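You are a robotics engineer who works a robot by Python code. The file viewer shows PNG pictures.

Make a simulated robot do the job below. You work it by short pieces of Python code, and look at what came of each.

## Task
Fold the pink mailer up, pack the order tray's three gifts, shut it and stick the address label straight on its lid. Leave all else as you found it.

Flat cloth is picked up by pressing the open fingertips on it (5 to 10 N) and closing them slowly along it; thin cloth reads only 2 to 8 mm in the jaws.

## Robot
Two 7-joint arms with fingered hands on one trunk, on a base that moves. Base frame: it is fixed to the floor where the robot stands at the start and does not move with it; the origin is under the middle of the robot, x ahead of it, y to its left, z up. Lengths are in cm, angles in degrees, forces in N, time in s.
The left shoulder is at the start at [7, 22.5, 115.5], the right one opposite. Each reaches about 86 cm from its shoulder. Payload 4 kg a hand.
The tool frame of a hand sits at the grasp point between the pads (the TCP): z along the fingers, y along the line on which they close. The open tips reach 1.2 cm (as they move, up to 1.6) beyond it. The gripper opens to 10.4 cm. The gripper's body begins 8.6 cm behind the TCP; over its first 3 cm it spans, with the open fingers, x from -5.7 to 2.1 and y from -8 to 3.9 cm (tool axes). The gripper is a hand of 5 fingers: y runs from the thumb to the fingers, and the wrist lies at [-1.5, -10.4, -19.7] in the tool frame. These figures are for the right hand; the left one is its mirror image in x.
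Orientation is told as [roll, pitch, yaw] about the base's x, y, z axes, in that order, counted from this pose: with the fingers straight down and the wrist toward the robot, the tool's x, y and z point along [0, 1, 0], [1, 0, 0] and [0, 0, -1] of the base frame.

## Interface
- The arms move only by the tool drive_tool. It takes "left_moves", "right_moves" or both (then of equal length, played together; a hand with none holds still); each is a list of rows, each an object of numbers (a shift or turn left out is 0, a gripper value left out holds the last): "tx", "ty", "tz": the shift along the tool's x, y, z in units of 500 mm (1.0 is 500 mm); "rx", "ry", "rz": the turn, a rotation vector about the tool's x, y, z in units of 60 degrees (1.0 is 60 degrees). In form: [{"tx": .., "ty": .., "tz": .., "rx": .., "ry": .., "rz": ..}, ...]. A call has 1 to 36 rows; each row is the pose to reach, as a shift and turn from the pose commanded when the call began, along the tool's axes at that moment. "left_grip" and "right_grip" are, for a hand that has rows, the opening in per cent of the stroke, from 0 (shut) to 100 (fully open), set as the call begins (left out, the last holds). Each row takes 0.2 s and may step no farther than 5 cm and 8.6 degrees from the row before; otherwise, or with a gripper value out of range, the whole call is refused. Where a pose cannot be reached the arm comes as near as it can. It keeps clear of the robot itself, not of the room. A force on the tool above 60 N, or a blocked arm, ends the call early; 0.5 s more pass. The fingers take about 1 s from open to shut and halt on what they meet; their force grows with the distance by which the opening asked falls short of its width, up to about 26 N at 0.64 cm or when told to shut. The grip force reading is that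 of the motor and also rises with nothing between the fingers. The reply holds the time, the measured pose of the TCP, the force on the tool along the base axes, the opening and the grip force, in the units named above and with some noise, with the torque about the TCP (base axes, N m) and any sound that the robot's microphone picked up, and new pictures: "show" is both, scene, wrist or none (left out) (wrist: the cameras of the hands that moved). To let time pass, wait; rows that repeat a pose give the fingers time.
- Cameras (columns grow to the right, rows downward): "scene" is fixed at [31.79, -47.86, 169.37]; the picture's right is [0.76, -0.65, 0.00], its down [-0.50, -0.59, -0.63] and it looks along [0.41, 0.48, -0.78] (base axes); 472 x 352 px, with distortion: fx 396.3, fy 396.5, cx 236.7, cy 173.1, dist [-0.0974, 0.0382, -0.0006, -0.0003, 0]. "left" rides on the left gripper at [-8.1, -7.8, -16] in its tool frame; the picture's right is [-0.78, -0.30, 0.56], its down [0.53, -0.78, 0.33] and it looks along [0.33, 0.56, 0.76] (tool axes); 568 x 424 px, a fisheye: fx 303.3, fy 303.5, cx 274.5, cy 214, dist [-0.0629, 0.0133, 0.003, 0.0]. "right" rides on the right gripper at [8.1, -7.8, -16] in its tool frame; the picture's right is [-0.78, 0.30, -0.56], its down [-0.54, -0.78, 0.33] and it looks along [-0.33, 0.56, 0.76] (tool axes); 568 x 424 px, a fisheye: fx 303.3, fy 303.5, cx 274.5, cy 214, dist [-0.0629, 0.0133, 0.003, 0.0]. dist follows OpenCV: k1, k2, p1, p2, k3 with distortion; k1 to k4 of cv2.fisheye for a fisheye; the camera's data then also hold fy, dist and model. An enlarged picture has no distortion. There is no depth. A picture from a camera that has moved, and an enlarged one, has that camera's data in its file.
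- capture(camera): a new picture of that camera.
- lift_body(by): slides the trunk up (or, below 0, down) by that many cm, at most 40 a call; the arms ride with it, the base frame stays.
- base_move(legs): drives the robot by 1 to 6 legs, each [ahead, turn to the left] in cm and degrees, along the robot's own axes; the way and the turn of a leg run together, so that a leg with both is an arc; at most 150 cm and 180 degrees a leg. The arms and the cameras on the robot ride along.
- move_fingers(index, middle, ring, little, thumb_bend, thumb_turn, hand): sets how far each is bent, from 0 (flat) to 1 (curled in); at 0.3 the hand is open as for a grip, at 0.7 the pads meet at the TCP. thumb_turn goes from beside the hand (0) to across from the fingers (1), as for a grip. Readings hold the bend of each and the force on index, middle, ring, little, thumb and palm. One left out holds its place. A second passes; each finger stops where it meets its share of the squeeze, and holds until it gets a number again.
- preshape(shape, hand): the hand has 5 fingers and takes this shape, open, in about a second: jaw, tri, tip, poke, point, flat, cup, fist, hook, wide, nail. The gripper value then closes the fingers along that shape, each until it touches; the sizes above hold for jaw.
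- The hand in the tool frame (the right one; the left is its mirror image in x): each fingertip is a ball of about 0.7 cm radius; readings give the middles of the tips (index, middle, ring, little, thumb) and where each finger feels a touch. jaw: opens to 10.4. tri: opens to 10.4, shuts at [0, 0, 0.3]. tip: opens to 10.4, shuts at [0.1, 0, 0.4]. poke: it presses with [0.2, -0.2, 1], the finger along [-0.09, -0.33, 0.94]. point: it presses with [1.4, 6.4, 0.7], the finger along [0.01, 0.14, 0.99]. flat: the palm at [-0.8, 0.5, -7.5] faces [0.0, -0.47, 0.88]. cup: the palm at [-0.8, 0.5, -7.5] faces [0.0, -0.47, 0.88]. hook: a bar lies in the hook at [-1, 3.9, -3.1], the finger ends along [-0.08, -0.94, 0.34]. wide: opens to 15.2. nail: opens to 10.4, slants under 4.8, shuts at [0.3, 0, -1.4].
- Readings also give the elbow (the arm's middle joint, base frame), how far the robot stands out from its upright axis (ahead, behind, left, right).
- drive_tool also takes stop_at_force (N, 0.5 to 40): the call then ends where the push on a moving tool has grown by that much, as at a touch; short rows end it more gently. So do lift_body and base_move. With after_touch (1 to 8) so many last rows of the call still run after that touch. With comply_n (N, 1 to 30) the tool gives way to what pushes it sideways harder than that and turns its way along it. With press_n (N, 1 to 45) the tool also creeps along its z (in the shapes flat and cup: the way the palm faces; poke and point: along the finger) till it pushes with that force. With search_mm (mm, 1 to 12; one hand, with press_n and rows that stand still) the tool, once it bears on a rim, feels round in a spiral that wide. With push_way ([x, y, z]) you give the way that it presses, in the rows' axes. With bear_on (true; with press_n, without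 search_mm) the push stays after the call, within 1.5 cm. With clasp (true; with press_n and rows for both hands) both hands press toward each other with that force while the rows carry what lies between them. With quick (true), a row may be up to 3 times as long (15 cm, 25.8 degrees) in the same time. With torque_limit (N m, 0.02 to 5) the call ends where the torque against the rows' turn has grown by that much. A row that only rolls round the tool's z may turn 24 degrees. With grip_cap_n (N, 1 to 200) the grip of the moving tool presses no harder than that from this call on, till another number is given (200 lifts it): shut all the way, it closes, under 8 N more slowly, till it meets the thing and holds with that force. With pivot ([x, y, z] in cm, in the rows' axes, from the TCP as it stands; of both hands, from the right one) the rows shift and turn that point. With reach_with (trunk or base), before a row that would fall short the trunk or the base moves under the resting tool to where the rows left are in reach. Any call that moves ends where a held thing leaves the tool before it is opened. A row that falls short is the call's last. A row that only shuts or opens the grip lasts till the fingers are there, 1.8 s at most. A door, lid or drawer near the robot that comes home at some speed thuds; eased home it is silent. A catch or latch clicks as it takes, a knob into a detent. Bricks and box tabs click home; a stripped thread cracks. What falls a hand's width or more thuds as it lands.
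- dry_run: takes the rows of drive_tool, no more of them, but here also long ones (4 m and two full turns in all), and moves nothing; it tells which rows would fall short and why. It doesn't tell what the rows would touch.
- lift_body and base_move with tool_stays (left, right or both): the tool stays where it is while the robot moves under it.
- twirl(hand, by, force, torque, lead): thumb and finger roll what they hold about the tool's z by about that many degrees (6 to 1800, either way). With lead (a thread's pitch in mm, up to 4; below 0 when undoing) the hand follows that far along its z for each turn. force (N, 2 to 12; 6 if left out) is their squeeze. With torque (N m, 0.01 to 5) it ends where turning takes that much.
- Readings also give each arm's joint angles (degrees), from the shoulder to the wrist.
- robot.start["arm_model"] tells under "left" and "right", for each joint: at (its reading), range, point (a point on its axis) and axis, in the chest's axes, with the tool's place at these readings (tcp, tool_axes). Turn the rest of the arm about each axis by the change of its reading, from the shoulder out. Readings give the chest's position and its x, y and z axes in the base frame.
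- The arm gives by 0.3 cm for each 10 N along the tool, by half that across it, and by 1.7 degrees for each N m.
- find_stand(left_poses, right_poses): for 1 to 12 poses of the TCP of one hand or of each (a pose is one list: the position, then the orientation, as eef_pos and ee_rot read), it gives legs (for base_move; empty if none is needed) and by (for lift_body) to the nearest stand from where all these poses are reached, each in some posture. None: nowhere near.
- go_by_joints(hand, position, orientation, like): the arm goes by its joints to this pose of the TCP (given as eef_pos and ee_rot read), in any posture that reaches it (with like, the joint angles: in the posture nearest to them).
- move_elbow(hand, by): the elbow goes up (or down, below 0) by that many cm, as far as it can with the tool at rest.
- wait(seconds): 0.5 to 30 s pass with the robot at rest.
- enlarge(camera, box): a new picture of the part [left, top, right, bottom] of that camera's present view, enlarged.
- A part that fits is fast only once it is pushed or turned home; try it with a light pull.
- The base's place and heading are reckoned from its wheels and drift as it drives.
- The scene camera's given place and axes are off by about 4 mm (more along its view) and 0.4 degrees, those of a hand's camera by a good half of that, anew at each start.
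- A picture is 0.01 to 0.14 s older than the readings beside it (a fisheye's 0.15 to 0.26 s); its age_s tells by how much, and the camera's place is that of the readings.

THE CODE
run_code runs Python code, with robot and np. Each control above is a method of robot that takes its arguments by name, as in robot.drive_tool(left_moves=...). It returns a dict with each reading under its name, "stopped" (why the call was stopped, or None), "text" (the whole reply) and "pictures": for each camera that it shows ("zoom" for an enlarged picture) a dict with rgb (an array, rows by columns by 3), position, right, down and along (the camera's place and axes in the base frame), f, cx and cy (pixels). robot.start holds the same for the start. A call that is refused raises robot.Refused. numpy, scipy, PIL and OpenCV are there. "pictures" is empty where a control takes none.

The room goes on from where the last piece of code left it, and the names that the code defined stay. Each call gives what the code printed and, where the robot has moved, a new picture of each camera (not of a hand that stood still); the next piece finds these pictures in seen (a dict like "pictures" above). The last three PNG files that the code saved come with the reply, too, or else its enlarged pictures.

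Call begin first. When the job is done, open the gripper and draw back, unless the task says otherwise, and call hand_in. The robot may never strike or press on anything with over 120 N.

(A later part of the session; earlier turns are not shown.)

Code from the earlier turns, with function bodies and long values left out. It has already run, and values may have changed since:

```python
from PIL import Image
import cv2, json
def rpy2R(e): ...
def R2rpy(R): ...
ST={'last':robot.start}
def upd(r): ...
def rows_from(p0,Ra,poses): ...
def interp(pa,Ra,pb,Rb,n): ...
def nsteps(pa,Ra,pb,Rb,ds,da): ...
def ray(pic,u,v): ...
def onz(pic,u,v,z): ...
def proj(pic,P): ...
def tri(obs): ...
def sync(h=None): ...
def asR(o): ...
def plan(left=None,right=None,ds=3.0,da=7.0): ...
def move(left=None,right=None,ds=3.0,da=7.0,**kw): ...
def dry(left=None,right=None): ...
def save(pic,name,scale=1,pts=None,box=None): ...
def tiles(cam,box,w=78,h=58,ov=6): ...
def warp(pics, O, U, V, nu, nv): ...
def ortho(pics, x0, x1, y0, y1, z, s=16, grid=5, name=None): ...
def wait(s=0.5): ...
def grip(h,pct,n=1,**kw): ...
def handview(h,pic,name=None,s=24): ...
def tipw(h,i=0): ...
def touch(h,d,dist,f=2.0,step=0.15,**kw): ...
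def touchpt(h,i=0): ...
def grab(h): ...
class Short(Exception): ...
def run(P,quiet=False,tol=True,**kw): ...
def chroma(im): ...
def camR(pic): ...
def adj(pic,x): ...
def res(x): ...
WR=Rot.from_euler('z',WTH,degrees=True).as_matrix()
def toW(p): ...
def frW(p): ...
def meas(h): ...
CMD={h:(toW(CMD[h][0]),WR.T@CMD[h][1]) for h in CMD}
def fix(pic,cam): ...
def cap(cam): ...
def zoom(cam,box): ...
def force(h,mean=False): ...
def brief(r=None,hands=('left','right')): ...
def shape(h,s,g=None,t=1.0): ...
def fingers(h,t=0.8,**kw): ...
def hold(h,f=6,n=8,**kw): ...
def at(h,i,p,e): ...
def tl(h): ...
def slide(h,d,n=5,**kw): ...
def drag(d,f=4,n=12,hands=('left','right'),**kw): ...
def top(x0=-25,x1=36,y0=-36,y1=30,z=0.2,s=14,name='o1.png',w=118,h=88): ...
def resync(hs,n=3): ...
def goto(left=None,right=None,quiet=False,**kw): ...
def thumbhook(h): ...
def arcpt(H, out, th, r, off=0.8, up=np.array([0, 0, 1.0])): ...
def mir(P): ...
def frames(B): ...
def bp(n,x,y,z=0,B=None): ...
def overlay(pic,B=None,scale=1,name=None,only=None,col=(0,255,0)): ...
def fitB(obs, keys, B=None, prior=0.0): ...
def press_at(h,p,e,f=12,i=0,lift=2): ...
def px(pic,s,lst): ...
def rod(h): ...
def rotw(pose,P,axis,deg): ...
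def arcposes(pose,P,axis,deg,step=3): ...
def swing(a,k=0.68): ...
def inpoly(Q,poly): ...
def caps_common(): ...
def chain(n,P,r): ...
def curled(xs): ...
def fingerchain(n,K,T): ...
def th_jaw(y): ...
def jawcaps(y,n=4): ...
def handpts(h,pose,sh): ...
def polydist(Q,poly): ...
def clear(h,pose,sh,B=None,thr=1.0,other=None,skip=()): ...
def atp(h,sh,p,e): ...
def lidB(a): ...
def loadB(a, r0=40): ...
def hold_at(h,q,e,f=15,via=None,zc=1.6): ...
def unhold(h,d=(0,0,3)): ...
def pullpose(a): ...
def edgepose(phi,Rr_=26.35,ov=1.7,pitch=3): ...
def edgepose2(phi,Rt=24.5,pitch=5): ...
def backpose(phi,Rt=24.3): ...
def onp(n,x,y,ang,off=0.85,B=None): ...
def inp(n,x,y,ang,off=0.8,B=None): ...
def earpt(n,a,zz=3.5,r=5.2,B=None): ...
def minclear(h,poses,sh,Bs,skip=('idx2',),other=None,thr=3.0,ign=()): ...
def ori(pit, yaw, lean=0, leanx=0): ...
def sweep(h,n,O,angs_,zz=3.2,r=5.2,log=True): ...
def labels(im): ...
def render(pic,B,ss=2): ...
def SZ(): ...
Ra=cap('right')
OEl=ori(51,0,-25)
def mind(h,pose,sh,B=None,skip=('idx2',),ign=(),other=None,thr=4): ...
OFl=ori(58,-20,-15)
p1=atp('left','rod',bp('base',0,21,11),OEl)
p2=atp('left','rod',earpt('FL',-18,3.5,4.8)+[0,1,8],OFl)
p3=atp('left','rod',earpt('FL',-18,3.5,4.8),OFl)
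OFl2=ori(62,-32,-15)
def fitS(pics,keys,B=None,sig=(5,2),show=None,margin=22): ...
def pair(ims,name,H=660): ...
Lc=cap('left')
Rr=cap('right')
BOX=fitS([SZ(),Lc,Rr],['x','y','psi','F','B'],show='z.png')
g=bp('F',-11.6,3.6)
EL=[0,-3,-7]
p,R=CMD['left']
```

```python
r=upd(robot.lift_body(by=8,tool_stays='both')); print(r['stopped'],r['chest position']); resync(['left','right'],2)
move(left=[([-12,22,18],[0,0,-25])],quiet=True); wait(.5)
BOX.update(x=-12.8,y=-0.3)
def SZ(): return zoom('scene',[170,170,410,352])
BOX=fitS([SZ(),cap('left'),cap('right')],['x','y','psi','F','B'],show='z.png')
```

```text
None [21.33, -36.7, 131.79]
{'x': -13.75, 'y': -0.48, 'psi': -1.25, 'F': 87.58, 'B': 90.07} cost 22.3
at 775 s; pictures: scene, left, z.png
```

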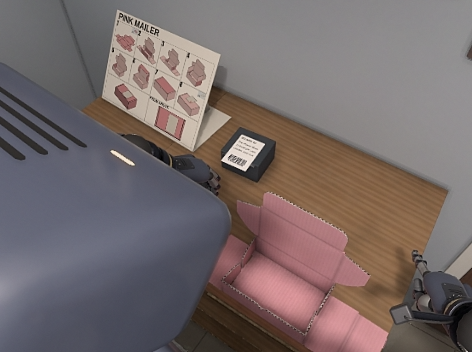

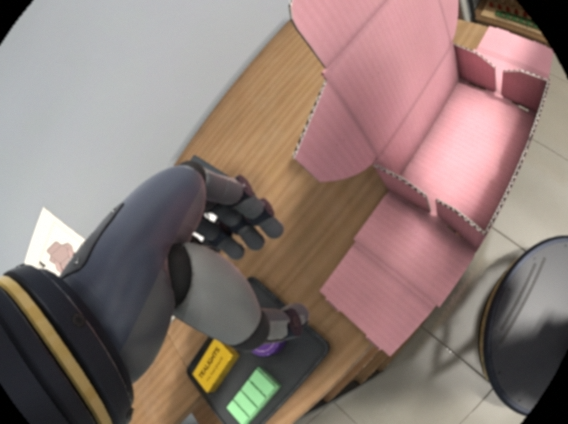

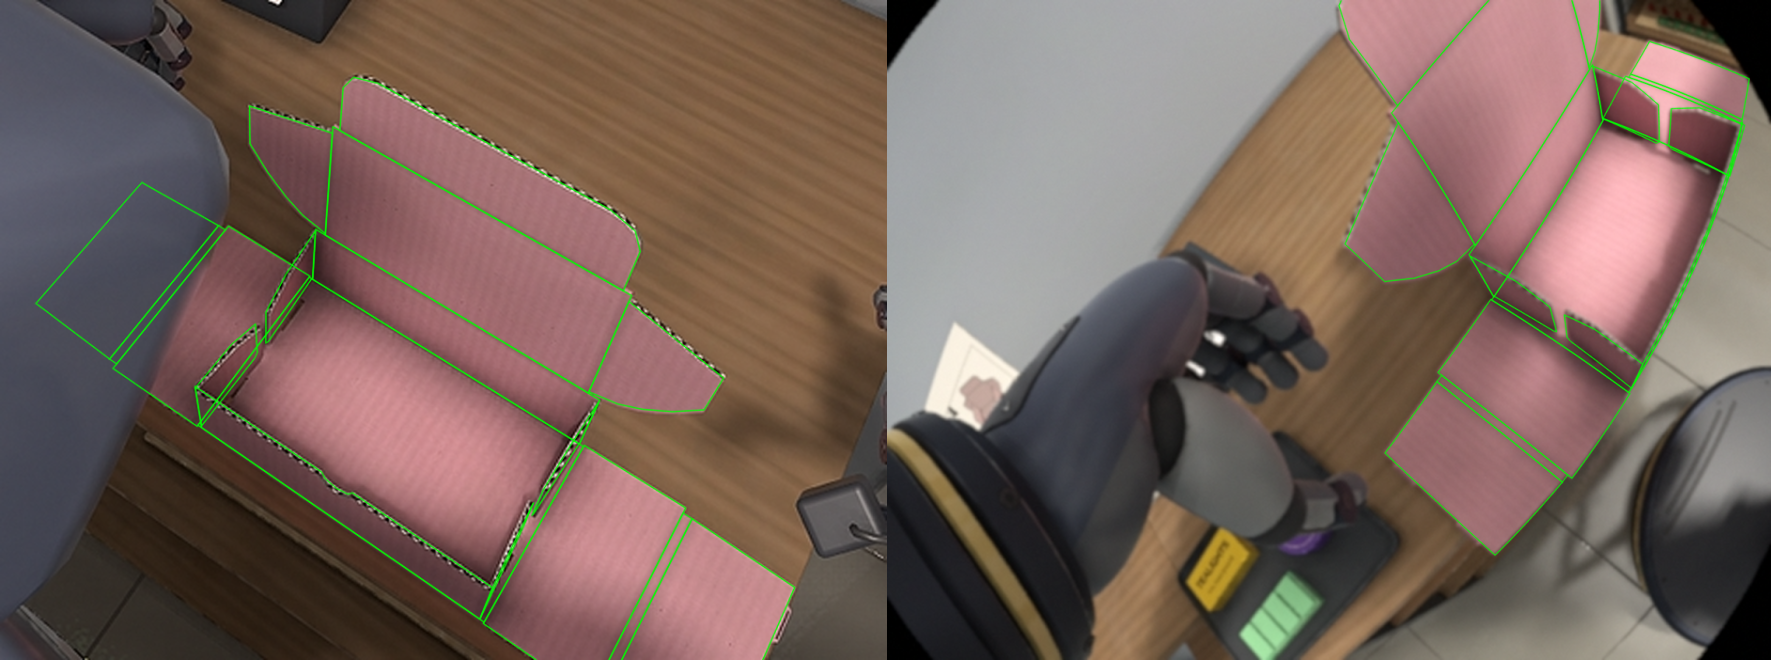

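```python
rod('left'); thumbhook('right')
def sideB(S,phi,load=1.0):
    # flap lifted by its tip; phi = chord angle
    e=min(phi,28)*load
    return dict(BOX,**{S:min(phi-e*0.5,90),S+'s':e*0.5+max(0,phi-e*.5-90),S+'i':e*0.5+max(0,phi-e*.5-90)})
def hookpose(h,S,phi,O,x=-5.25,yy=24.2):
    sg=1 if S=='L' else -1
    return atp(h,'hook',bp(S+'i',x,sg*yy,-0.82,sideB(S,phi)),O)
OK=rpy2R([0,-15,45]); OHl=ori(44,-60,0); hl=atp('left','rod',bp('base',-0.1,1.0,0.8),OHl)
phs=[0,10,25,45,65,85,100]
ps=[hookpose('right','R',p_,OK) for p_ in phs]
for p_,ph in zip(ps,phs): print(ph,clear('right',p_,'hook',sideB('R',ph),thr=1.0,other=('left',hl,'rod')))
pre=(ps[0][0]+[-2.2,-2.2,-0.4],OK)
r=dry(right=[(pre[0]+[0,0,10],OK),pre]+ps,left=[(hl[0]+[0,0,12],OHl)]+[hl]*(len(ps)+1))
```

```text
[[-1.01, 7.97, -0.78], [1.02, -0.71, -5.78], [2.49, -1.09, -6.31], [3.7, -1.01, -6.68], [-1.25, 3.53, -3.65]] [0.14, 1.0, 1.0, 1.0, 1.0, 0.91]
[[0.64, -0.52, -5.8], [-0.89, -0.46, -4.73], [-2.54, -0.69, -5.49], [-3.77, -0.8, -6.19], [0.05, -2.88, -1.44]]
0 {'thumb1-Ri': -0.3, 'thumb2-Ri': -0.1}
10 {'curl1-Ri': 0.9, 'curl2-Ri': 0.9, 'thumb1-Ri': -0.1, 'thumb2-Ri': 0.0}
25 {'curl1-Ri': 0.7, 'curl2-Ri': 0.7, 'thumb1-Ri': 0.4, 'thumb2-Ri': 0.0}
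45 {'curl1-Ri': 0.5, 'curl2-Ri': 0.5, 'thumb1-Ri': 0.9, 'thumb2-Ri': 0.0}
65 {'curl1-Ri': 0.6, 'curl2-Ri': 0.6, 'thumb2-Ri': 0.0}
85 {'curl1-Ri': 0.9, 'curl2-Ri': 0.9, 'thumb2-Ri': 0.0}
100 {'thumb2-Ri': 0.0}
every row is in reach
left fingertips at the last pose, as now bent (base frame): [[60.7, -25.2, 81.0], [58.5, -20.0, 90.6], [59.7, -19.0, 91.1], [60.7, -18.3, 91.4], [58.0, -22.7, 86.0]]
right fingertips at the last pose, as now bent (base frame): [[58.9, -35.6, 98.1], [60.4, -36.0, 97.0], [61.5, -37.2, 97.7], [62.5, -38.1, 98.4], [58.7, -36.9, 93.2]]
at 790 s; pictures: scene, right
```

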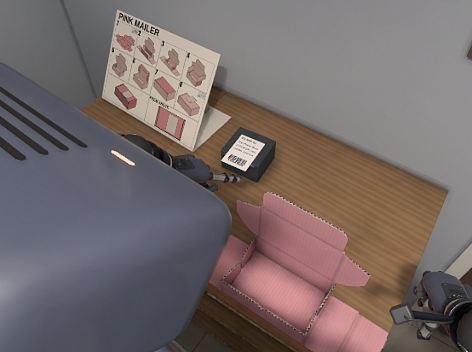

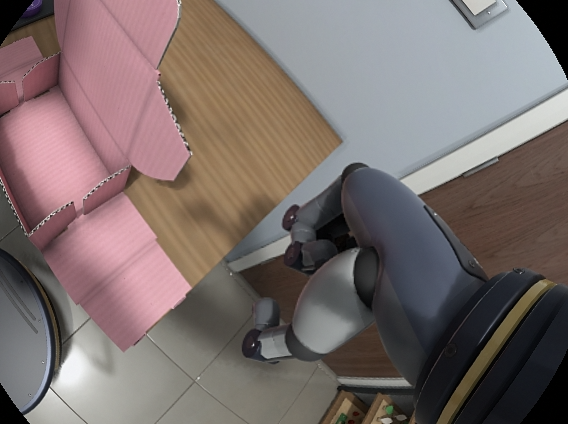

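```python
def rod(h):
    if ST['last'][h+'_bend'][1]<0.9 or ST['last'][h+'_bend'][4]<0.9: shape(h,'point',t=1.0)
    for i in range(7):
        fingers(h,index=0.0,middle=1,ring=1,little=1,thumb_bend=1,thumb_turn=1,t=.5)
        if i and ST['last'][h+'_bend'][0]<=0.02: break
    print(ST['last'][h+'_fingertips'],ST['last'][h+'_bend'])
rod('left')
q=bp('base',-0.1,1.0)
hold_at('left',q,OHl,12,via=[at('left',0,[q[0]-2,q[1]+6,16],OHl),at('left',0,[q[0],q[1],12],OHl)])
BOX=fitS([SZ(),cap('right')],['x','y','psi'])
hp=lambda ph: hookpose('right','R',ph,OK,x=-5.35,yy=float(np.interp(ph,[0,25],[24.65,24.2])))
p0=hp(0); pre=(p0[0]+[-2.2,-2.2,-0.4],OK)
goto(right=[(pre[0]+[0,0,10],OK),pre],quiet=True); move(right=[(p0[0]+[0,0,-0.4],OK)],ds=0.6,quiet=True)
for a0,a1 in zip([0,5,15,30,45,60],[5,15,30,45,60,75]):
    move(right=[hp(a) for a in np.linspace(a0,a1,5)[1:]],ds=0.7,quiet=True); wait(.5); print(a1,tl('right'))
print(tl('left'))
overlay(cap('right'),sideB('R',75),scale=1.6,name='z.png')
```

```text
[[-1.17, 9.88, -2.6], [1.02, -0.71, -5.78], [2.49, -1.09, -6.31], [3.7, -1.01, -6.68], [-1.25, 3.53, -3.65]] [0.0, 1.0, 1.0, 1.0, 1.0, 0.92]
  >> stopped in row 11 (left hand): the force on the tool changed by as much as was asked; the commanded pose now lies on the row's line, as far along as the tool got
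left: F [0.  2.3 9.6] ff [11.6, 0.1, 0.0, 0.0, 0.0, 0.1] touch [[-13.78, 0.24, 0.36], None, None, None, None]
{'x': -13.71, 'y': -0.62, 'psi': -1.22} cost 33.6
5 right: F [-0.8  0.1  0.1] ff [0.0, 0.1, 0.1, 0.0, 0.2, 0.0] touch [None, None, None, None, None]
15 right: F [ 0.2 -0.5 -0.5] ff [0.0, 0.0, 0.0, 0.1, 0.5, 0.0] touch [None, None, None, None, [-19.82, -24.48, 3.45]]
30 right: F [-0.4 -0.5 -0.7] ff [0.0, 0.0, 0.1, 0.0, 0.9, 0.1] touch [None, None, None, None, [-19.96, -22.99, 6.16]]
45 right: F [-0.1 -0.6 -0.3] ff [0.0, 0.0, 0.0, 0.1, 0.9, 0.0] touch [None, None, None, None, [-19.89, -21.11, 9.02]]
60 right: F [ 0.2 -0.1 -0.9] ff [0.1, 0.0, 0.1, 0.0, 0.7, 0.0] touch [None, None, None, None, [-19.75, -18.5, 11.27]]
75 right: F [-0.1 -1.8  1.7] ff [0.0, 1.7, 0.1, 0.0, 2.7, 0.1] touch [None, [-17.05, -15.37, 14.35], None, None, [-19.64, -15.34, 12.17]]
left: F [ 0.3  3.2 12.1] ff [11.7, 0.0, 0.0, 0.0, 0.0, 0.1] touch [[-13.51, 0.06, 0.33], None, None, None, None]
at 825 s; pictures: scene, right, left, z.png
```

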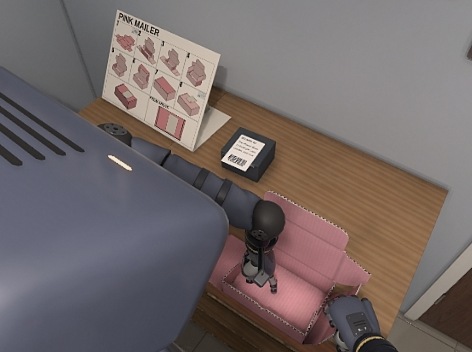

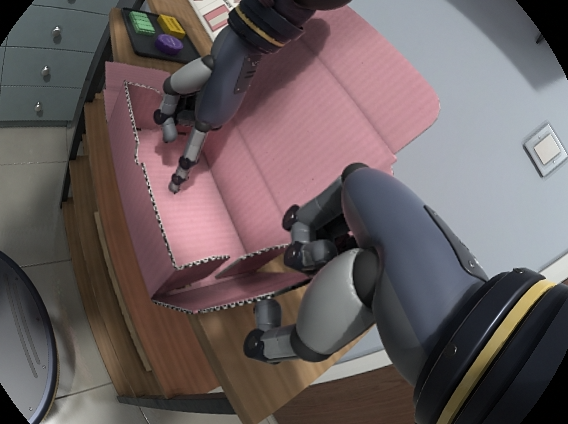

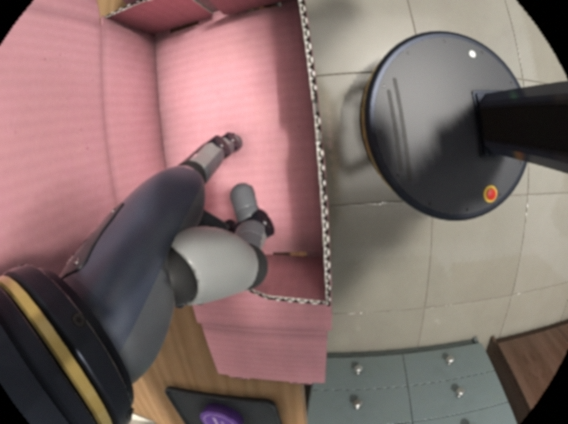

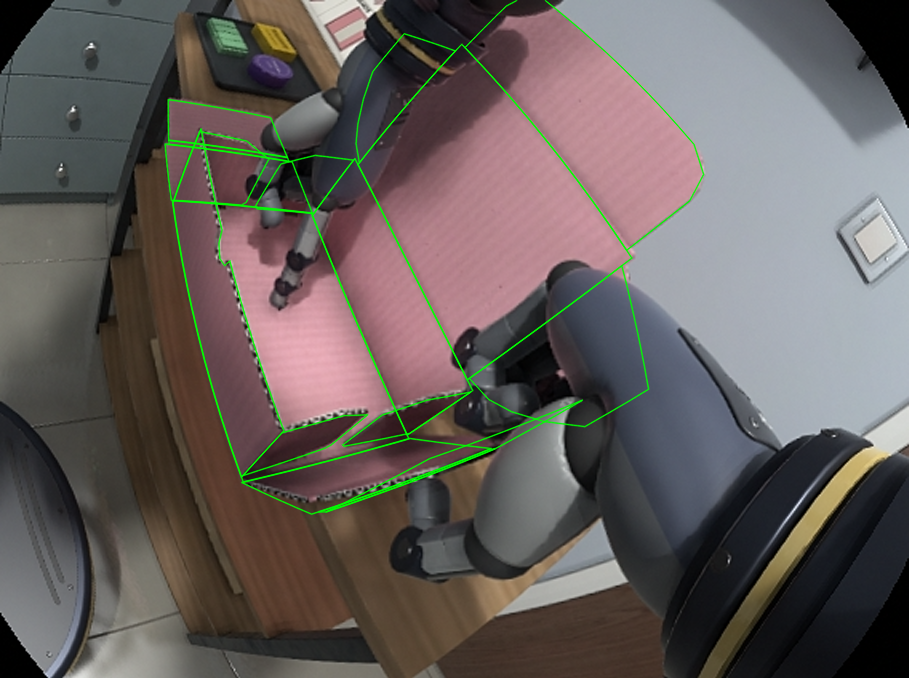

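```python
def hp2(h,S,ph,O):
    p,R=hookpose(h,S,ph,O,x=-5.0,yy=24.9); return p+[0,0,0.15],R
move(right=[hp2('right','R',a,OK) for a in (75,80,85,90)],ds=0.5,quiet=True); wait(.5); print(tl('right'))
move(right=[hp2('right','R',a,OK) for a in (95,100)],ds=0.5,quiet=True); wait(.5); print(tl('right'))
Ra=cap('right')
move(right=[hp2('right','R',a,OK) for a in (90,80,70,60,50,45)],ds=0.8,quiet=True); wait(.8); print(tl('right'))
Rr=cap('right')
pair([overlay(Ra,sideB('R',100),scale=2),overlay(Rr,dict(BOX,R=58),scale=2)],'z.png')
```

```text
>> stopped in row 3 (right hand): the held thing left the tool; the commanded pose is now the measured one
t=826.3 STOPPED
 left: pos [-17.23   8.56   5.4 ] rpy [ -0.1  42.3 -60. ] F [ 0.2  2.2 12.3] w 4.62 ff [11.6, 0.0, 0.0, 0.0, 0.1, 0.0] idx [-13.91   0.27   0.76] thumb [-15.77   3.54   5.73] q [62.9, 17.3, -100.6, 90.9, 64.3, -78.1, 16.5]
 right: pos [-17.27 -13.77  12.3 ] rpy [ -0.3 -15.   45.4] F [-1.  -0.5 -0.7] w 3.4 ff [0.1, 0.0, 0.1, 0.0, 0.7, 0.0] idx [-19.15 -14.72  17.76] thumb [-19.6  -15.96  12.94] q [-22.8, 26.2, -3.3, 129.6, -135.1, 54.5, 152.2]
Traceback (most recent call last):
  File "code74", line 4, in <module>
    move(right=[hp2('right','R',a,OK) for a in (75,80,85,90)],ds=0.5,quiet=True); wait(.5); print(tl('right'))
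    ~~~~^^^^^^^^^^^^^^^^^^^^^^^^^^^^^^^^^^^^^^^^^^^^^^^^^^^^^^^^^^^^^^^^^^^^^^^^
  File "code4", line 34, in move
    return run(plan(left,right,ds,da),**kw)
  File "code15", line 21, in run
    brief(r); raise Short(str(r['stopped']))
              ^^^^^^^^^^^^^^^^^^^^^^^^^^^^^^
Short: stopped in row 3 (right hand): the held thing left the tool; the commanded pose is now the measured one
at 826 s; pictures: scene, right
```

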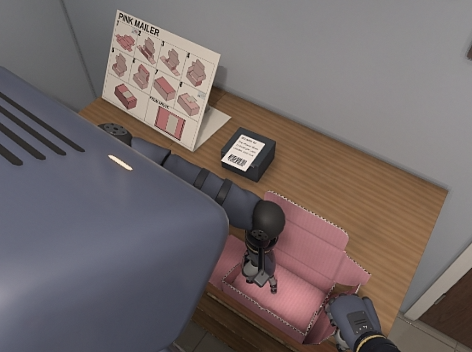

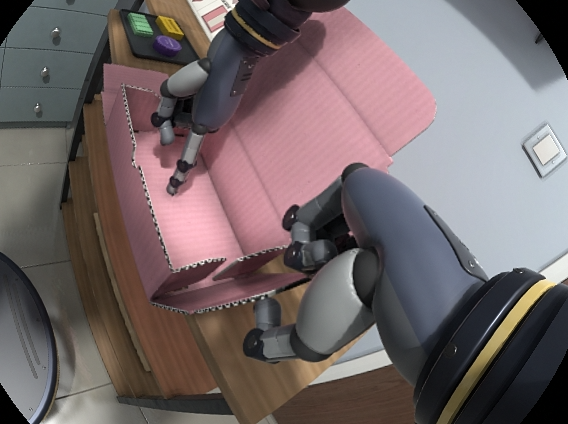

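```python
move(right=[hp2('right','R',a,OK) for a in (80,85,90)],ds=0.5,quiet=True); wait(.5); print(tl('right'))
move(right=[hp2('right','R',a,OK) for a in (95,100)],ds=0.5,quiet=True); wait(.5); print(tl('right'))
Ra=cap('right')
move(right=[hp2('right','R',a,OK) for a in (90,80,70,60,50,45)],ds=0.8,quiet=True); wait(.8); print(tl('right')); brief()
Rr=cap('right')
pair([overlay(Ra,sideB('R',100),scale=2),overlay(Rr,dict(BOX,R=58),scale=2)],'z.png')
```

```text
right: F [-0.1 -0.5 -0. ] ff [0.0, 0.0, 0.0, 0.0, 0.6, 0.0] touch [None, None, None, None, [-18.7, -11.51, 13.65]]
right: F [-0.2 -0.7 -0.1] ff [0.0, 0.0, 0.1, 0.0, 0.9, 0.1] touch [None, None, None, None, [-18.76, -9.0, 13.5]]
right: F [ 0.   0.7 -0.2] ff [0.0, 0.1, 0.1, 0.0, 0.0, 0.0] touch [None, None, None, None, None]
t=837.0
 left: pos [-17.22   8.69   5.47] rpy [ -0.2  42.1 -60. ] F [ 0.  3. 12.] w 4.67 ff [11.5, 0.0, 0.0, 0.0, 0.0, 0.0] idx [-13.84   0.31   0.89] thumb [-15.76   3.68   5.81] q [62.8, 17.3, -100.6, 90.9, 64.2, -78.1, 16.6]
 right: pos [-16.7  -19.86   8.53] rpy [ -0.3 -15.   45.5] F [ 0.   0.7 -0.2] w 3.41 ff [0.0, 0.1, 0.1, 0.0, 0.0, 0.0] idx [-18.58 -20.82  13.99] thumb [-19.02 -22.06   9.17] q [-25.9, 26.2, 5.9, 120.4, -120.6, 52.1, 135.6]
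at 837 s; pictures: scene, right, z.png
```

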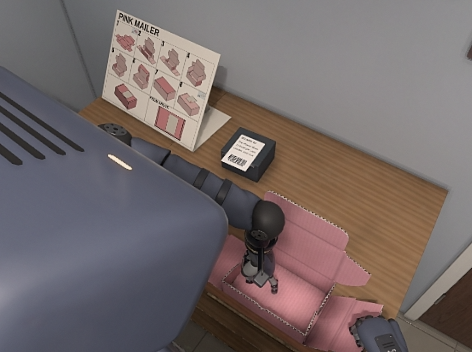

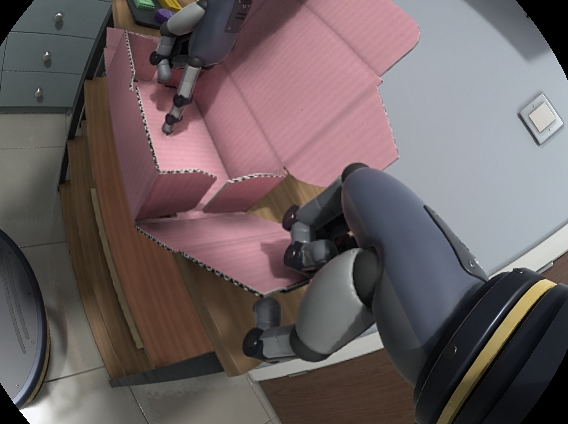

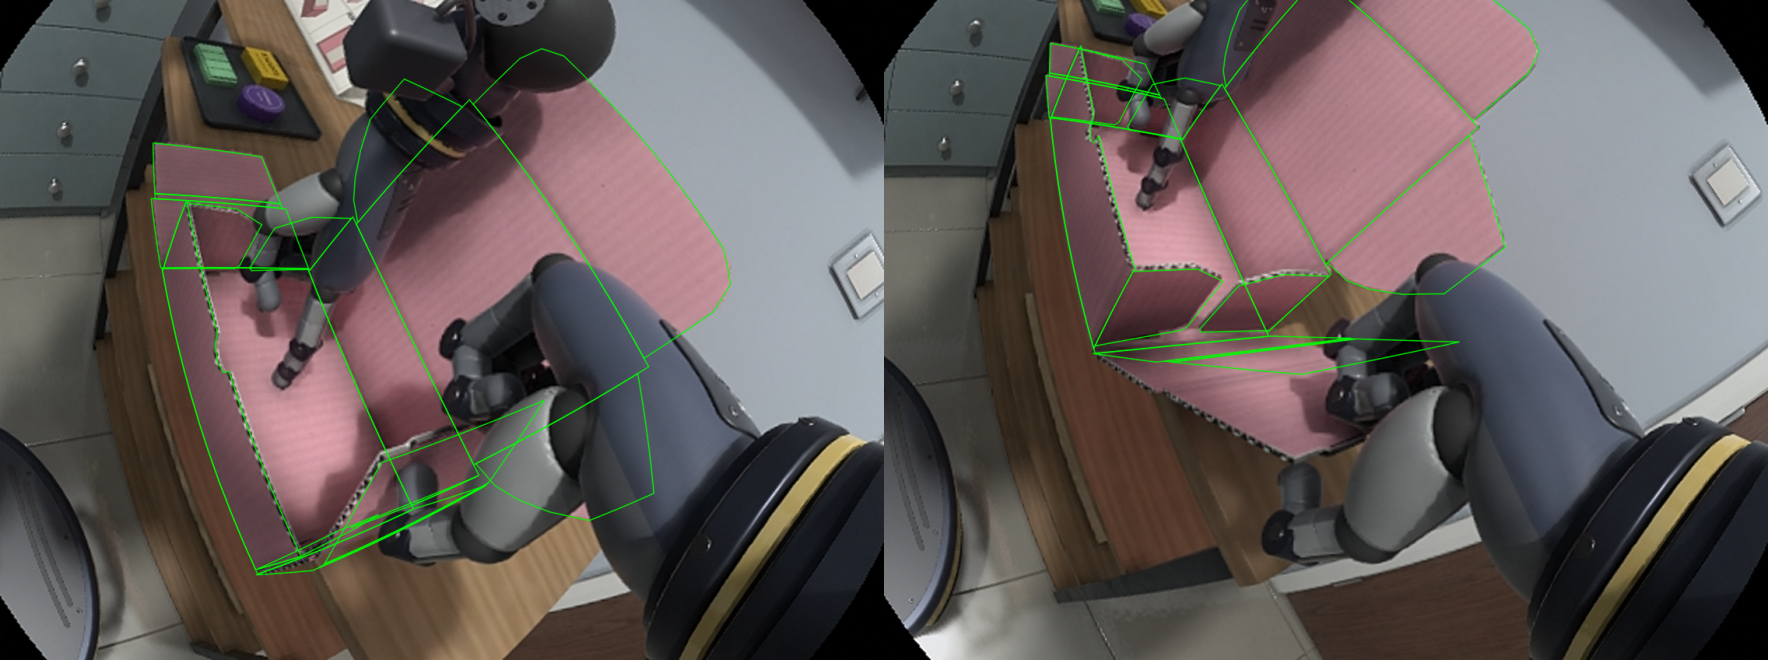

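```python
BOX.update(R=48,Rs=1,Ri=1)
slide('right',[-1.5,-7,1.0],8)
move(right=[([-14,-32,16],[0,0,45])],quiet=True)
def gbj(h,pose,like=None):
    p,R=pose; R=asR(R); kw={} if like is None else {'like':[float(a) for a in like]}
    r=upd(robot.go_by_joints(hand=h,position=frW(p).tolist(),orientation=R2rpy(WR@R).tolist(),**kw)); resync([h],2); print(r['stopped'],r[h+'_joint angles']); return r
print(ST['last']['right_joint angles'])
```

```text
[-18.2, 48.4, 15.3, 118.4, -109.9, 69.6, 148.9]
at 841 s; pictures: scene, right
```

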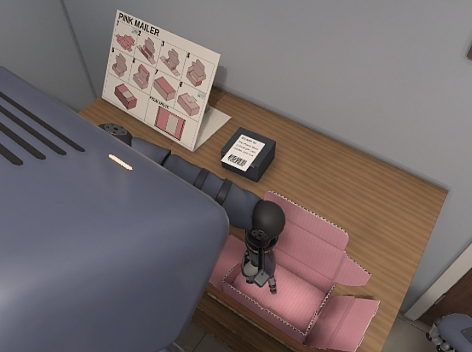

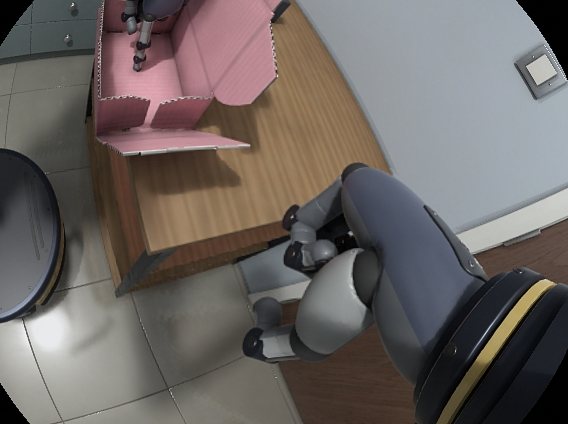

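```python
move(right=[([-12,-50,22],[0,0,45])],quiet=True); print(ST['last']['right_joint angles'])
try:
    gbj('right',([-10,-50,24],[0,0,45]),like=[55,70,-70,105,70,-50,15])
except robot.Refused as e: print('refused',e)
brief(); print(tl('left'))
```

```text
[-16.2, 59.7, 32.0, 90.9, -88.9, 81.1, 124.3]
None [49.2, 96.1, -67.6, 89.0, 129.9, -51.3, -66.2]
t=850.5
 left: pos [-17.17   8.48   5.49] rpy [ -0.3  42.1 -60.3] F [ 0.2  0.4 10.9] w 4.63 ff [11.4, 0.0, 0.0, 0.1, 0.0, 0.1] idx [-13.92   0.35   0.89] thumb [-15.73   3.46   5.84] q [63.2, 17.4, -100.2, 91.6, 64.6, -78.6, 16.5]
 right: pos [-10.06 -50.    23.96] rpy [ 0.1 -0.  45.1] F [ 0.1  0.2 -0.3] w 3.41 ff [0.0, 0.1, 0.1, 0.0, 0.1, 0.0] idx [-10.88 -49.92  29.76] thumb [-12.2  -51.99  25.41] q [49.5, 96.1, -67.6, 89.1, 129.8, -51.5, -66.0]
left: F [ 0.2  0.4 10.9] ff [11.4, 0.0, 0.0, 0.1, 0.0, 0.1] touch [[-13.55, -0.19, 0.23], None, None, None, None]
at 850 s; pictures: scene, right
```

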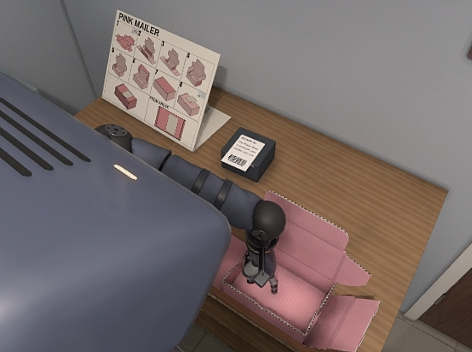

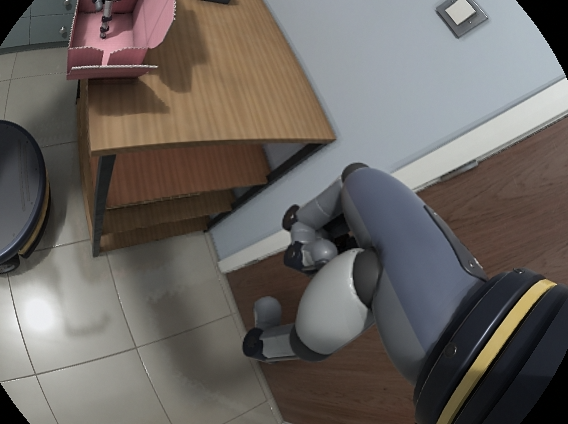

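```python
shape('right','jaw',58,t=1.5); print(ST['last']['right_fingertips'],ST['last']['right_gripper_width'])
def rollB(S,gam):
    if gam<=120:
        e=np.clip((gam-50)*0.5,0,30); al=min(gam-e,90); e=gam-al
    else: al=90; e=gam-90
    return dict(BOX,**{S:al,S+'s':e/2,S+'i':e/2})
def rollpose(h,S,gam,xl=-1.2,D0=7.4,extra=0.0):
    sg=1 if S=='L' else -1; B=rollB(S,gam); beta=gam-90
    r=float(np.interp(beta,[-40,0,90,130,150,180],[5.0,5.4,5.3,4.8,4.5,4.2])); tau=float(np.interp(beta,[-40,0,90,110,130,150,180],[30,25,18,10,-3,-13,-13]))
    f=bp(S+'i',xl,sg*(18.65+r),-0.8+extra,B)
    Rb,tb=frames(BOX)['base']; sf=10.85-sg*((f-tb)@Rb)[1]
    D=D0 if beta<85 else min(D0,(sf+0.8-extra)/np.cos(np.radians(tau)))
    R=Rb@rpy2R([0,-tau,-sg*90]); p=f-R@np.array([0,D/2,0.37])
    return (p,R),D,B
GS=[35,50,70,90,110,130,150,170,180,195,210,225,240,255,270]
for g in GS:
    ps,D,B=rollpose('right','R',g)
    if g<48: B=BOX
    c=clear('right',ps,jawcaps(D/2),B,thr=0.7,other=('left',CMD['left'],'rod'))
    print(g,np.round(ps[0],1),round(D,1),c)
r=dry(right=[rollpose('right','R',g)[0] for g in GS])
```

```text
[[0.7, 3.73, 0.41], [-1.08, 3.65, 0.39], [-2.79, 3.79, 0.02], [-4.29, 4.01, -1.24], [-0.01, -3.9, 0.31]] 6.09
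35 [-15.4 -25.8   5.3] 7.4 {}
50 [-15.4 -23.7   7.9] 7.4 {'f0_1-Ri': -0.7, 'f0_2-Ri': -0.7, 'f1_1-Ri': -0.7, 'f1_2-Ri': -0.7, 'f2_1-Ri': -0.5, 'f2_2-Ri': -0.8, 'f3_2-Ri': -0.6}
70 [-15.3 -21.3  10.1] 7.4 {'f0_1-Ri': -0.7, 'f0_2-Ri': -0.6, 'f1_1-Ri': -0.8, 'f1_2-Ri': -0.6, 'f2_1-Ri': -0.5, 'f2_2-Ri': -0.4, 'f3_2-Ri': -0.0}
90 [-15.3 -18.3  11.6] 7.4 {'f0_1-Ri': -0.1, 'f0_2-Ri': -0.0, 'f1_1-Ri': -0.2, 'f1_2-Ri': -0.0, 'f2_1-Ri': 0.2, 'f2_2-Ri': 0.1, 'f3_2-Ri': 0.6}
110 [-15.2 -15.1  12. ] 7.4 {'f0_1-Ri': 0.4, 'f0_2-Ri': 0.0, 'f1_1-Ri': 0.4, 'f1_2-Ri': -0.0, 'f2_2-Ri': 0.2}
130 [-15.2 -12.   11.4] 7.4 {'f0_2-Ri': 0.0, 'f1_2-Ri': -0.0, 'f2_2-Ri': 0.3}
150 [-15.1 -10.5  10.2] 7.4 {'f0_2-Ri': 0.0, 'f1_2-Ri': -0.0, 'f2_2-Ri': 0.4}
170 [-15.1  -9.6   8.6] 7.4 {'f0_2-Ri': 0.0, 'f1_2-Ri': -0.0, 'f2_2-Ri': 0.4}
180 [-15.1  -9.1   7.8] 6.9 {'thumb2-R': 0.0, 'thumb2-Rs': 0.3, 'f0_2-Ri': 0.0, 'f1_2-Ri': -0.0, 'f2_2-Ri': 0.4}
195 [-15.1  -9.1   6.8] 6.6 {'thumb2-R': 0.0, 'thumb2-Rs': 0.6, 'f0_2-Ri': 0.0, 'f1_2-Ri': -0.0, 'f2_2-Ri': 0.4}
210 [-15.1  -9.3   6. ] 6.0 {'thumb1-R': 0.7, 'thumb2-R': 0.0, 'thumb1-Rs': 0.7, 'thumb2-Rs': 0.6, 'f0_2-Ri': 0.0, 'f1_2-Ri': -0.0, 'f2_2-Ri': 0.3}
225 [-15.1  -9.6   5.4] 5.3 {'thumb2-FR': 0.7, 'thumb1-R': 0.4, 'thumb2-R': -0.0, 'thumb1-Rs': 0.4, 'thumb2-Rs': 0.5, 'f0_2-Ri': 0.0, 'f1_2-Ri': -0.0, 'f2_2-Ri': 0.3}
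240 [-15.1 -10.    4.8] 4.5 {'thumb2-FR': 0.7, 'thumb1-R': 0.3, 'thumb2-R': -0.0, 'thumb1-Rs': 0.3, 'thumb2-Rs': 0.5, 'f0_2-Ri': 0.0, 'f1_2-Ri': -0.0, 'f2_2-Ri': 0.3}
255 [-15.1 -10.5   4.1] 3.4 {'thumb2-FR': 0.7, 'thumb1-R': 0.4, 'thumb2-R': -0.0, 'thumb1-Rs': 0.4, 'f0_2-Ri': 0.0, 'f1_2-Ri': -0.0, 'f2_2-Ri': 0.2}
270 [-15.1 -11.    3.7] 2.3 {'f0_2-FR': -0.0, 'f1_2-FR': 0.1, 'thumb2-FR': 0.7, 'f1_2-BR': 0.2, 'f2_2-BR': 0.2, 'f0_2-R': 0.6, 'f1_2-R': 0.6, 'thumb1-R': 0.5, 'thumb2-R': -0.0, 'thumb1-Rs': 0.5, 'f0_2-Ri': 0.0, 'f1_2-Ri': -0.0, 'f2_2-Ri': 0.1, 'thumb2-Ri': 0.6}
every row is in reach
right fingertips at the last pose, as now bent (base frame): [[61.5, -33.5, 82.4], [63.1, -33.1, 82.4], [64.7, -32.5, 82.7], [66.0, -31.6, 83.9], [63.9, -40.4, 84.2]]
at 854 s; pictures: scene, right
```

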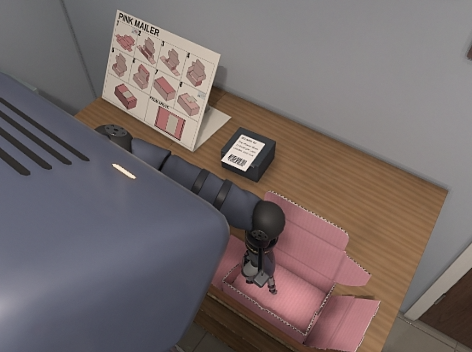

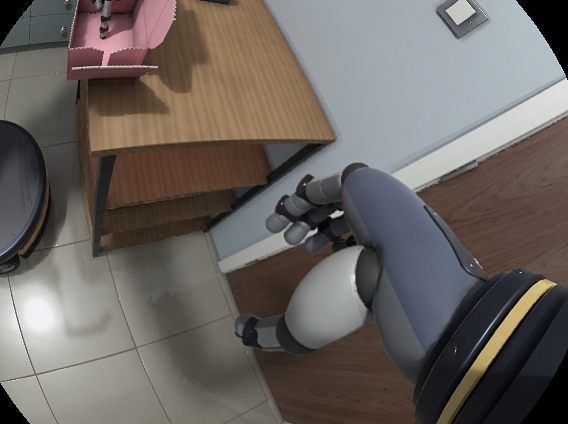

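```python
def smove(**kw):
    for i in range(4):
        try: return move(**kw)
        except Short as e:
            if 'held thing left' not in str(e): raise
            for h in ('left','right'):
                if kw.get(h): kw[h]=kw[h][-1:]
sync('left'); hold('left',16,n=5,quiet=True,push_way=list(map(float,CMD['left'][1].T@np.array([0,0,-1.]))))
p0=rollpose('right','R',30)[0]
goto(right=[(p0[0]+[0,-8,8],p0[1]),(p0[0]+[0,-3,0],p0[1]),p0],quiet=True)
BOX=fitS([SZ(),cap('right')],['x','y','psi','F','R'])
for g0,g1 in zip([30,55,80,105,130,150],[55,80,105,130,150,168]):
    smove(right=[rollpose('right','R',g)[0] for g in np.linspace(g0,g1,5)[1:]],ds=0.5,da=3,quiet=True); wait(.5); print(g1,tl('right'))
print(tl('left'))
pair([overlay(cap('right'),rollB('R',168),scale=2),overlay(SZ(),rollB('R',168),scale=2)],'z.png')
```

```text
{'x': -13.69, 'y': -0.67, 'psi': -0.93, 'F': 82.93, 'R': 50.76} cost 46.2
55 right: F [0.4 0.  0.1] ff [0.0, 0.2, 0.0, 0.1, 0.0, 0.0] touch [None, None, None, None, None]
80 right: F [-0.1 -0.5 -0. ] ff [0.1, 0.3, 0.1, 0.0, 0.0, 0.0] touch [None, None, None, None, None]
105 right: F [ 0.5 -0.1 -0.1] ff [0.0, 0.3, 0.0, 0.1, 0.0, 0.1] touch [None, [-13.89, -11.16, 14.74], None, None, None]
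130 right: F [ 0.3 -2.   0.9] ff [1.5, 0.1, 0.0, 0.0, 0.1, 0.0] touch [[-15.97, -7.83, 12.1], None, None, None, None]
150 right: F [-0.3 -0.8  1.5] ff [0.1, 1.5, 0.0, 0.0, 0.0, 0.0] touch [None, [-14.07, -6.79, 10.62], None, None, None]
168 right: F [ 0.3 -0.5  1.3] ff [0.2, 1.4, 0.2, 0.0, 0.0, 0.0] touch [None, [-14.01, -5.89, 9.06], None, None, None]
left: F [-1.2  3.4 15.5] ff [15.3, 0.0, 0.0, 0.1, 0.1, 0.1] touch [[-13.73, -0.03, 0.3], None, None, None, None]
at 877 s; pictures: scene, right, z.png
```

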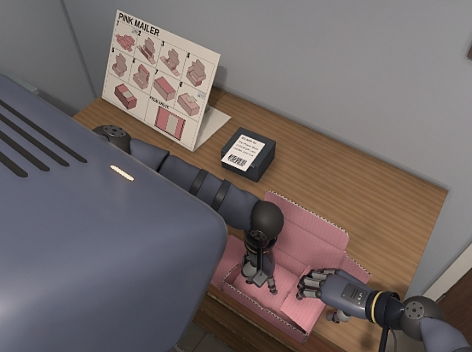

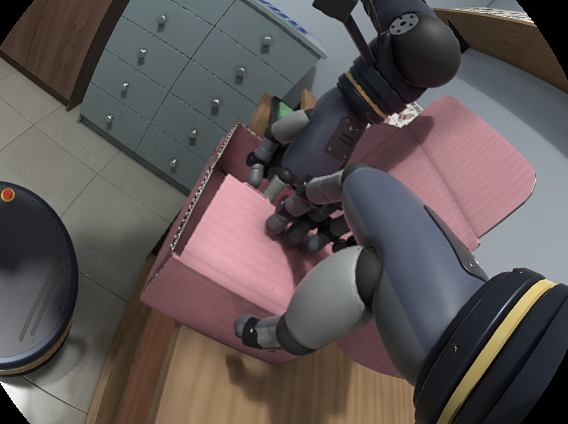

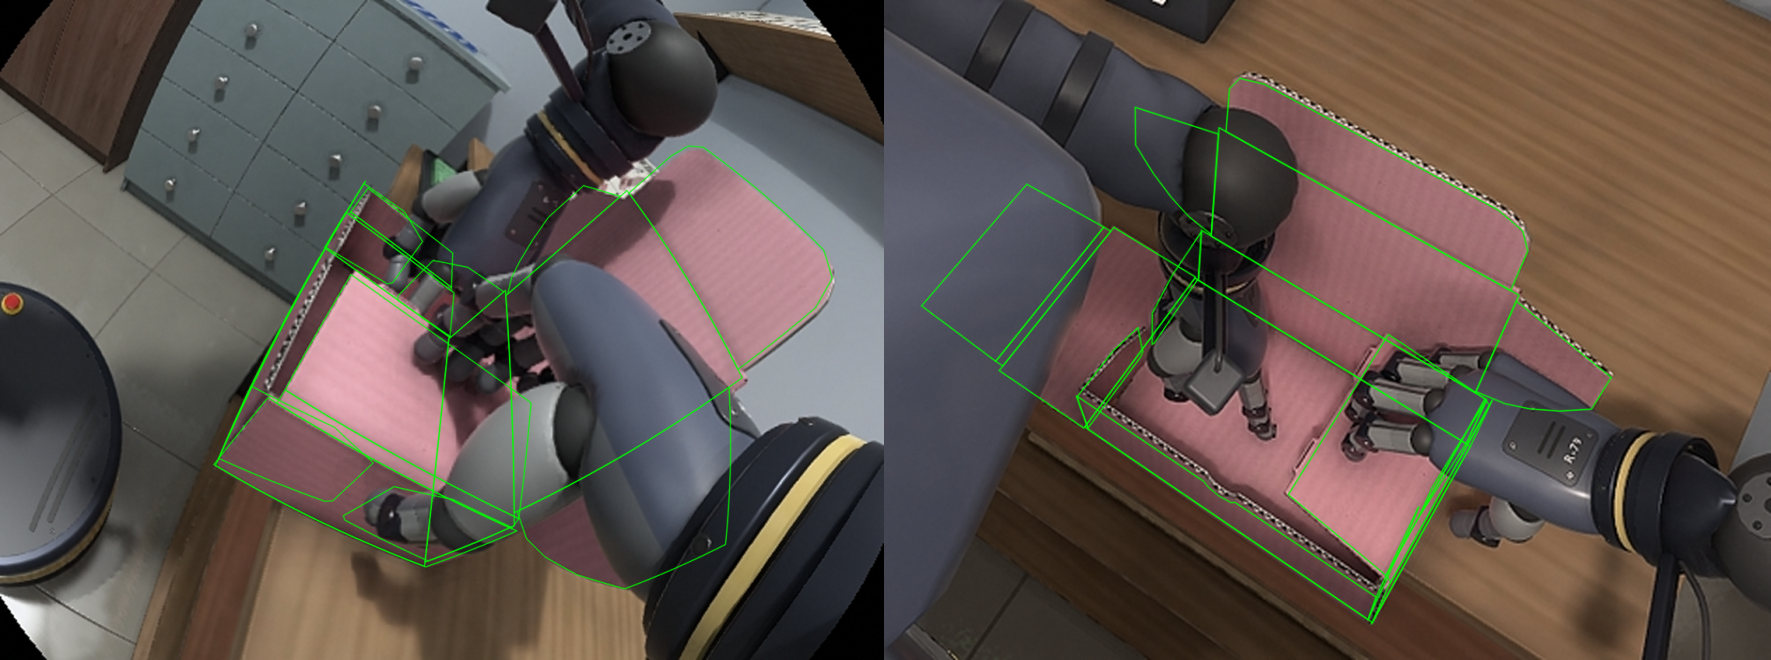

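```python
def pct(D): return float(np.clip((D-1.5)/10.4*100,0,100))
def rollstep(h,S,g0,g1,dD=0.0,extra=0.0):
    ps=[rollpose(h,S,g,extra=extra) for g in np.linspace(g0,g1,6)[1:]]
    try: r=run({h:[p[0] for p in ps]},quiet=True,**{h+'_grip':pct(ps[-1][1]+dD)},grip_cap_n=20)
    except Short as e:
        if 'held thing' not in str(e): raise
        smove(**{h:[ps[-1][0]]},ds=0.4,quiet=True)
    wait(.5); print(g1,'w',ST['last'][h+'_gripper_width'],tl(h))
for g0,g1 in zip([168,182,202,215],[182,202,215,228]): rollstep('right','R',g0,g1)
print(tl('left'))
pair([overlay(cap('right'),rollB('R',228),scale=2),overlay(cap('left'),rollB('R',228),scale=2)],'z.png')
save(zoom('scene',[260,260,380,350]),'z2.png',2)
```

```text
182 w 5.38 right: F [-0.  -0.6  1.3] ff [0.1, 1.3, 0.1, 0.0, 0.1, 0.0] touch [None, [-13.76, -5.51, 7.54], None, None, None]
202 w 4.44 right: F [ 0.3 -0.3  1.9] ff [0.4, 1.5, 0.1, 0.0, 0.9, 0.0] touch [None, [-13.78, -6.21, 5.88], None, None, [-14.88, -11.51, 5.83]]
215 w 4.0 right: F [-0.1  0.3  1.6] ff [0.3, 1.2, 0.0, 0.0, 0.1, 0.0] touch [[-15.32, -7.06, 5.21], [-13.45, -6.69, 4.85], None, None, None]
228 w 3.54 right: F [0.5 0.8 2.1] ff [0.3, 2.2, 0.0, 0.1, 0.2, 0.0] touch [None, [-13.5, -7.48, 3.96], None, None, None]
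left: F [-1.7  2.6 15.3] ff [14.9, 0.1, 0.1, 0.0, 0.0, 0.0] touch [[-13.75, -0.13, 0.28], None, None, None, None]
at 885 s; pictures: scene, right, z.png, z2.png
```

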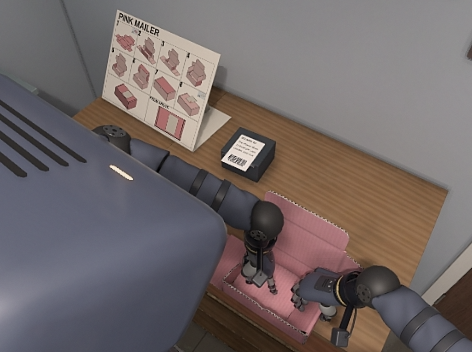

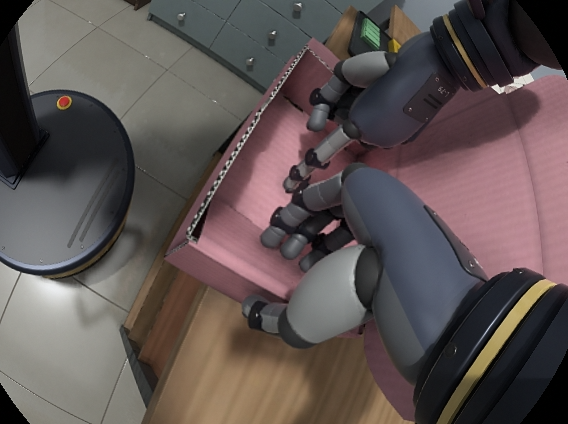

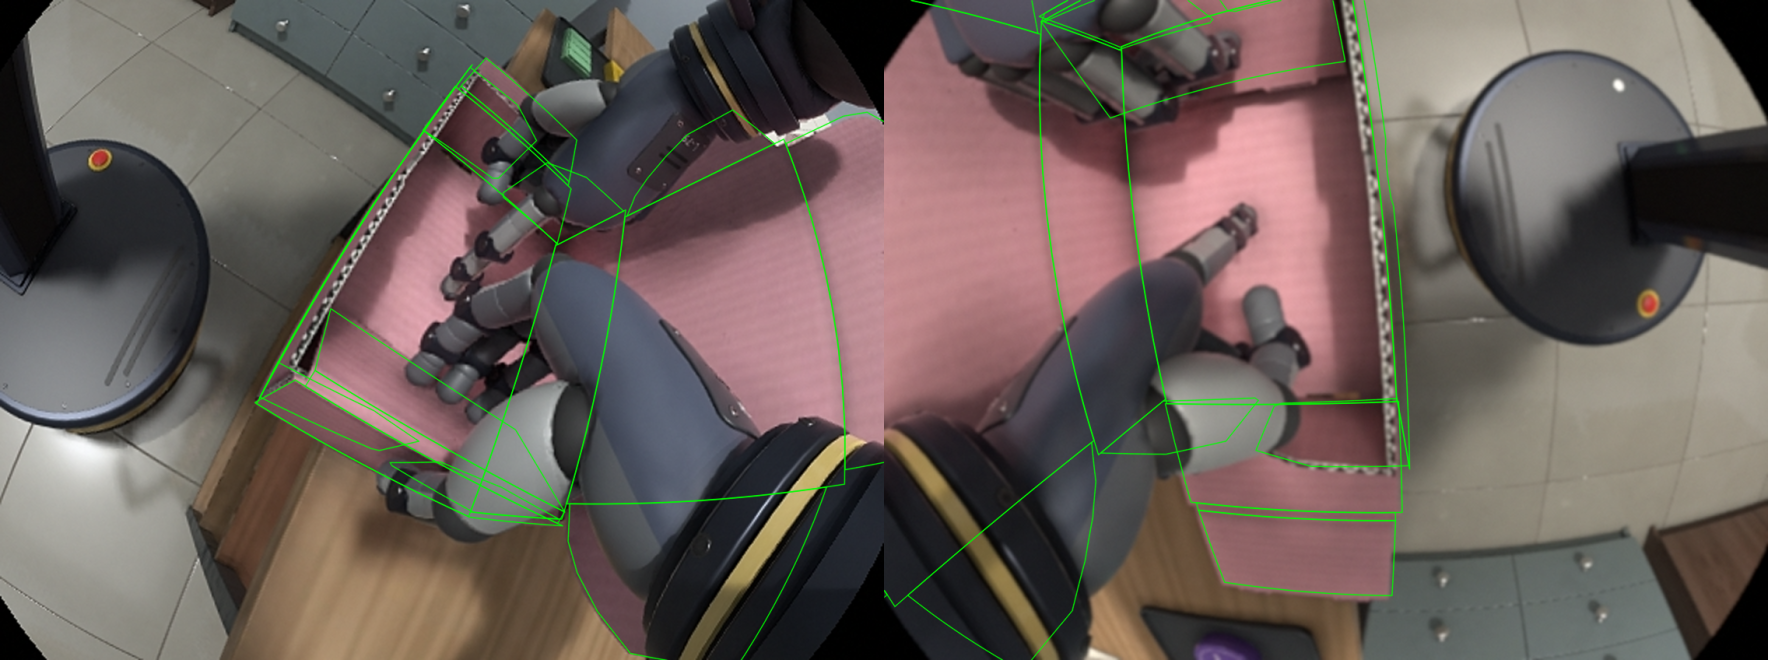

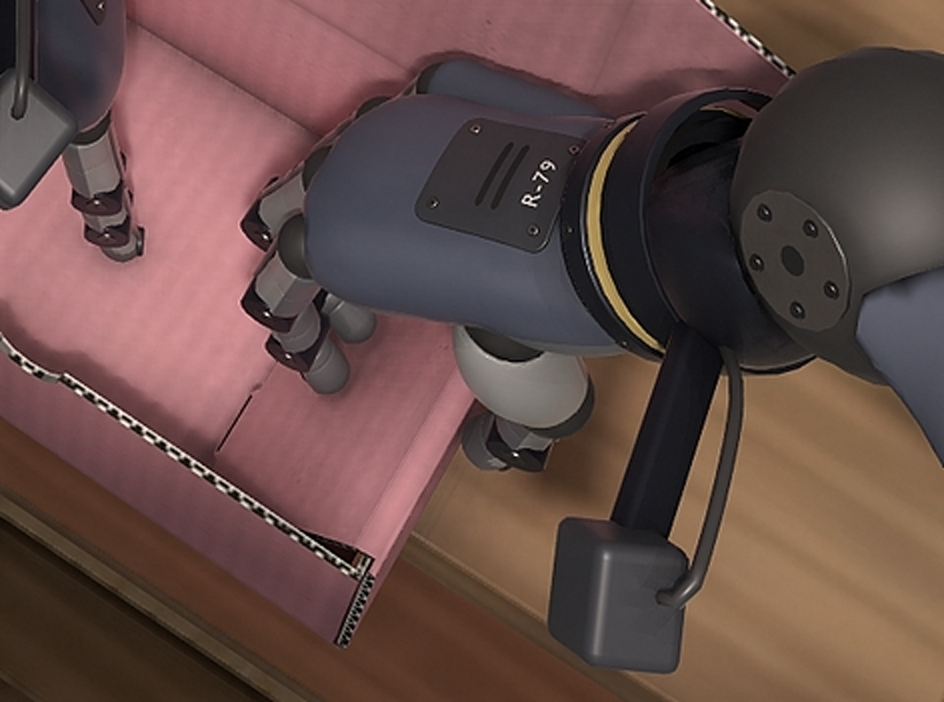

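```python
for g0,g1 in zip([228,239,248,256,263],[239,248,256,263,270]): rollstep('right','R',g0,g1)
print(tl('left'))
pair([overlay(cap('right'),rollB('R',270),scale=2),overlay(cap('left'),rollB('R',270),scale=2)],'z.png')
save(zoom('left',[150,0,330,100]),'z2.png',1.5)
```

```text
239 w 2.83 right: F [ 0.  -0.5  3. ] ff [1.0, 1.2, 0.0, 0.0, 0.3, 0.1] touch [[-15.34, -8.64, 3.97], [-13.44, -8.39, 3.63], None, None, None]
248 w 2.41 right: F [-0.2  0.7  2.6] ff [1.6, 0.4, 0.0, 0.1, 0.2, 0.1] touch [[-15.29, -9.23, 3.66], None, None, None, [-15.03, -11.49, 4.75]]
256 w 2.02 right: F [-0.2  2.   7.5] ff [6.6, 5.7, 0.0, 0.1, 8.5, 0.0] touch [[-15.51, -9.18, 3.75], [-13.51, -9.02, 3.17], None, None, [-14.95, -11.3, 4.66]]
263 w 1.95 right: F [-0.7  3.4  8.6] ff [11.6, 7.8, 0.8, 0.1, 16.2, 0.0] touch [[-15.35, -9.44, 3.61], [-13.36, -9.3, 3.11], [-12.15, -9.59, 4.02], None, [-14.81, -11.61, 4.6]]
  !right off by 0.90 cm 0.9 deg
270 w 1.99 right: F [-1.2  5.  13.6] ff [13.2, 9.3, 1.0, 0.0, 16.4, 0.0] touch [[-15.36, -9.56, 3.66], [-13.38, -9.3, 3.13], [-12.1, -9.68, 3.98], None, [-14.79, -11.52, 4.43]]
left: F [-2.3  5.7 15.3] ff [15.7, 0.0, 0.0, 0.0, 0.0, 0.1] touch [[-13.55, -0.25, 0.33], None, None, None, None]
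at 895 s; pictures: scene, right, z.png, z2.png
```

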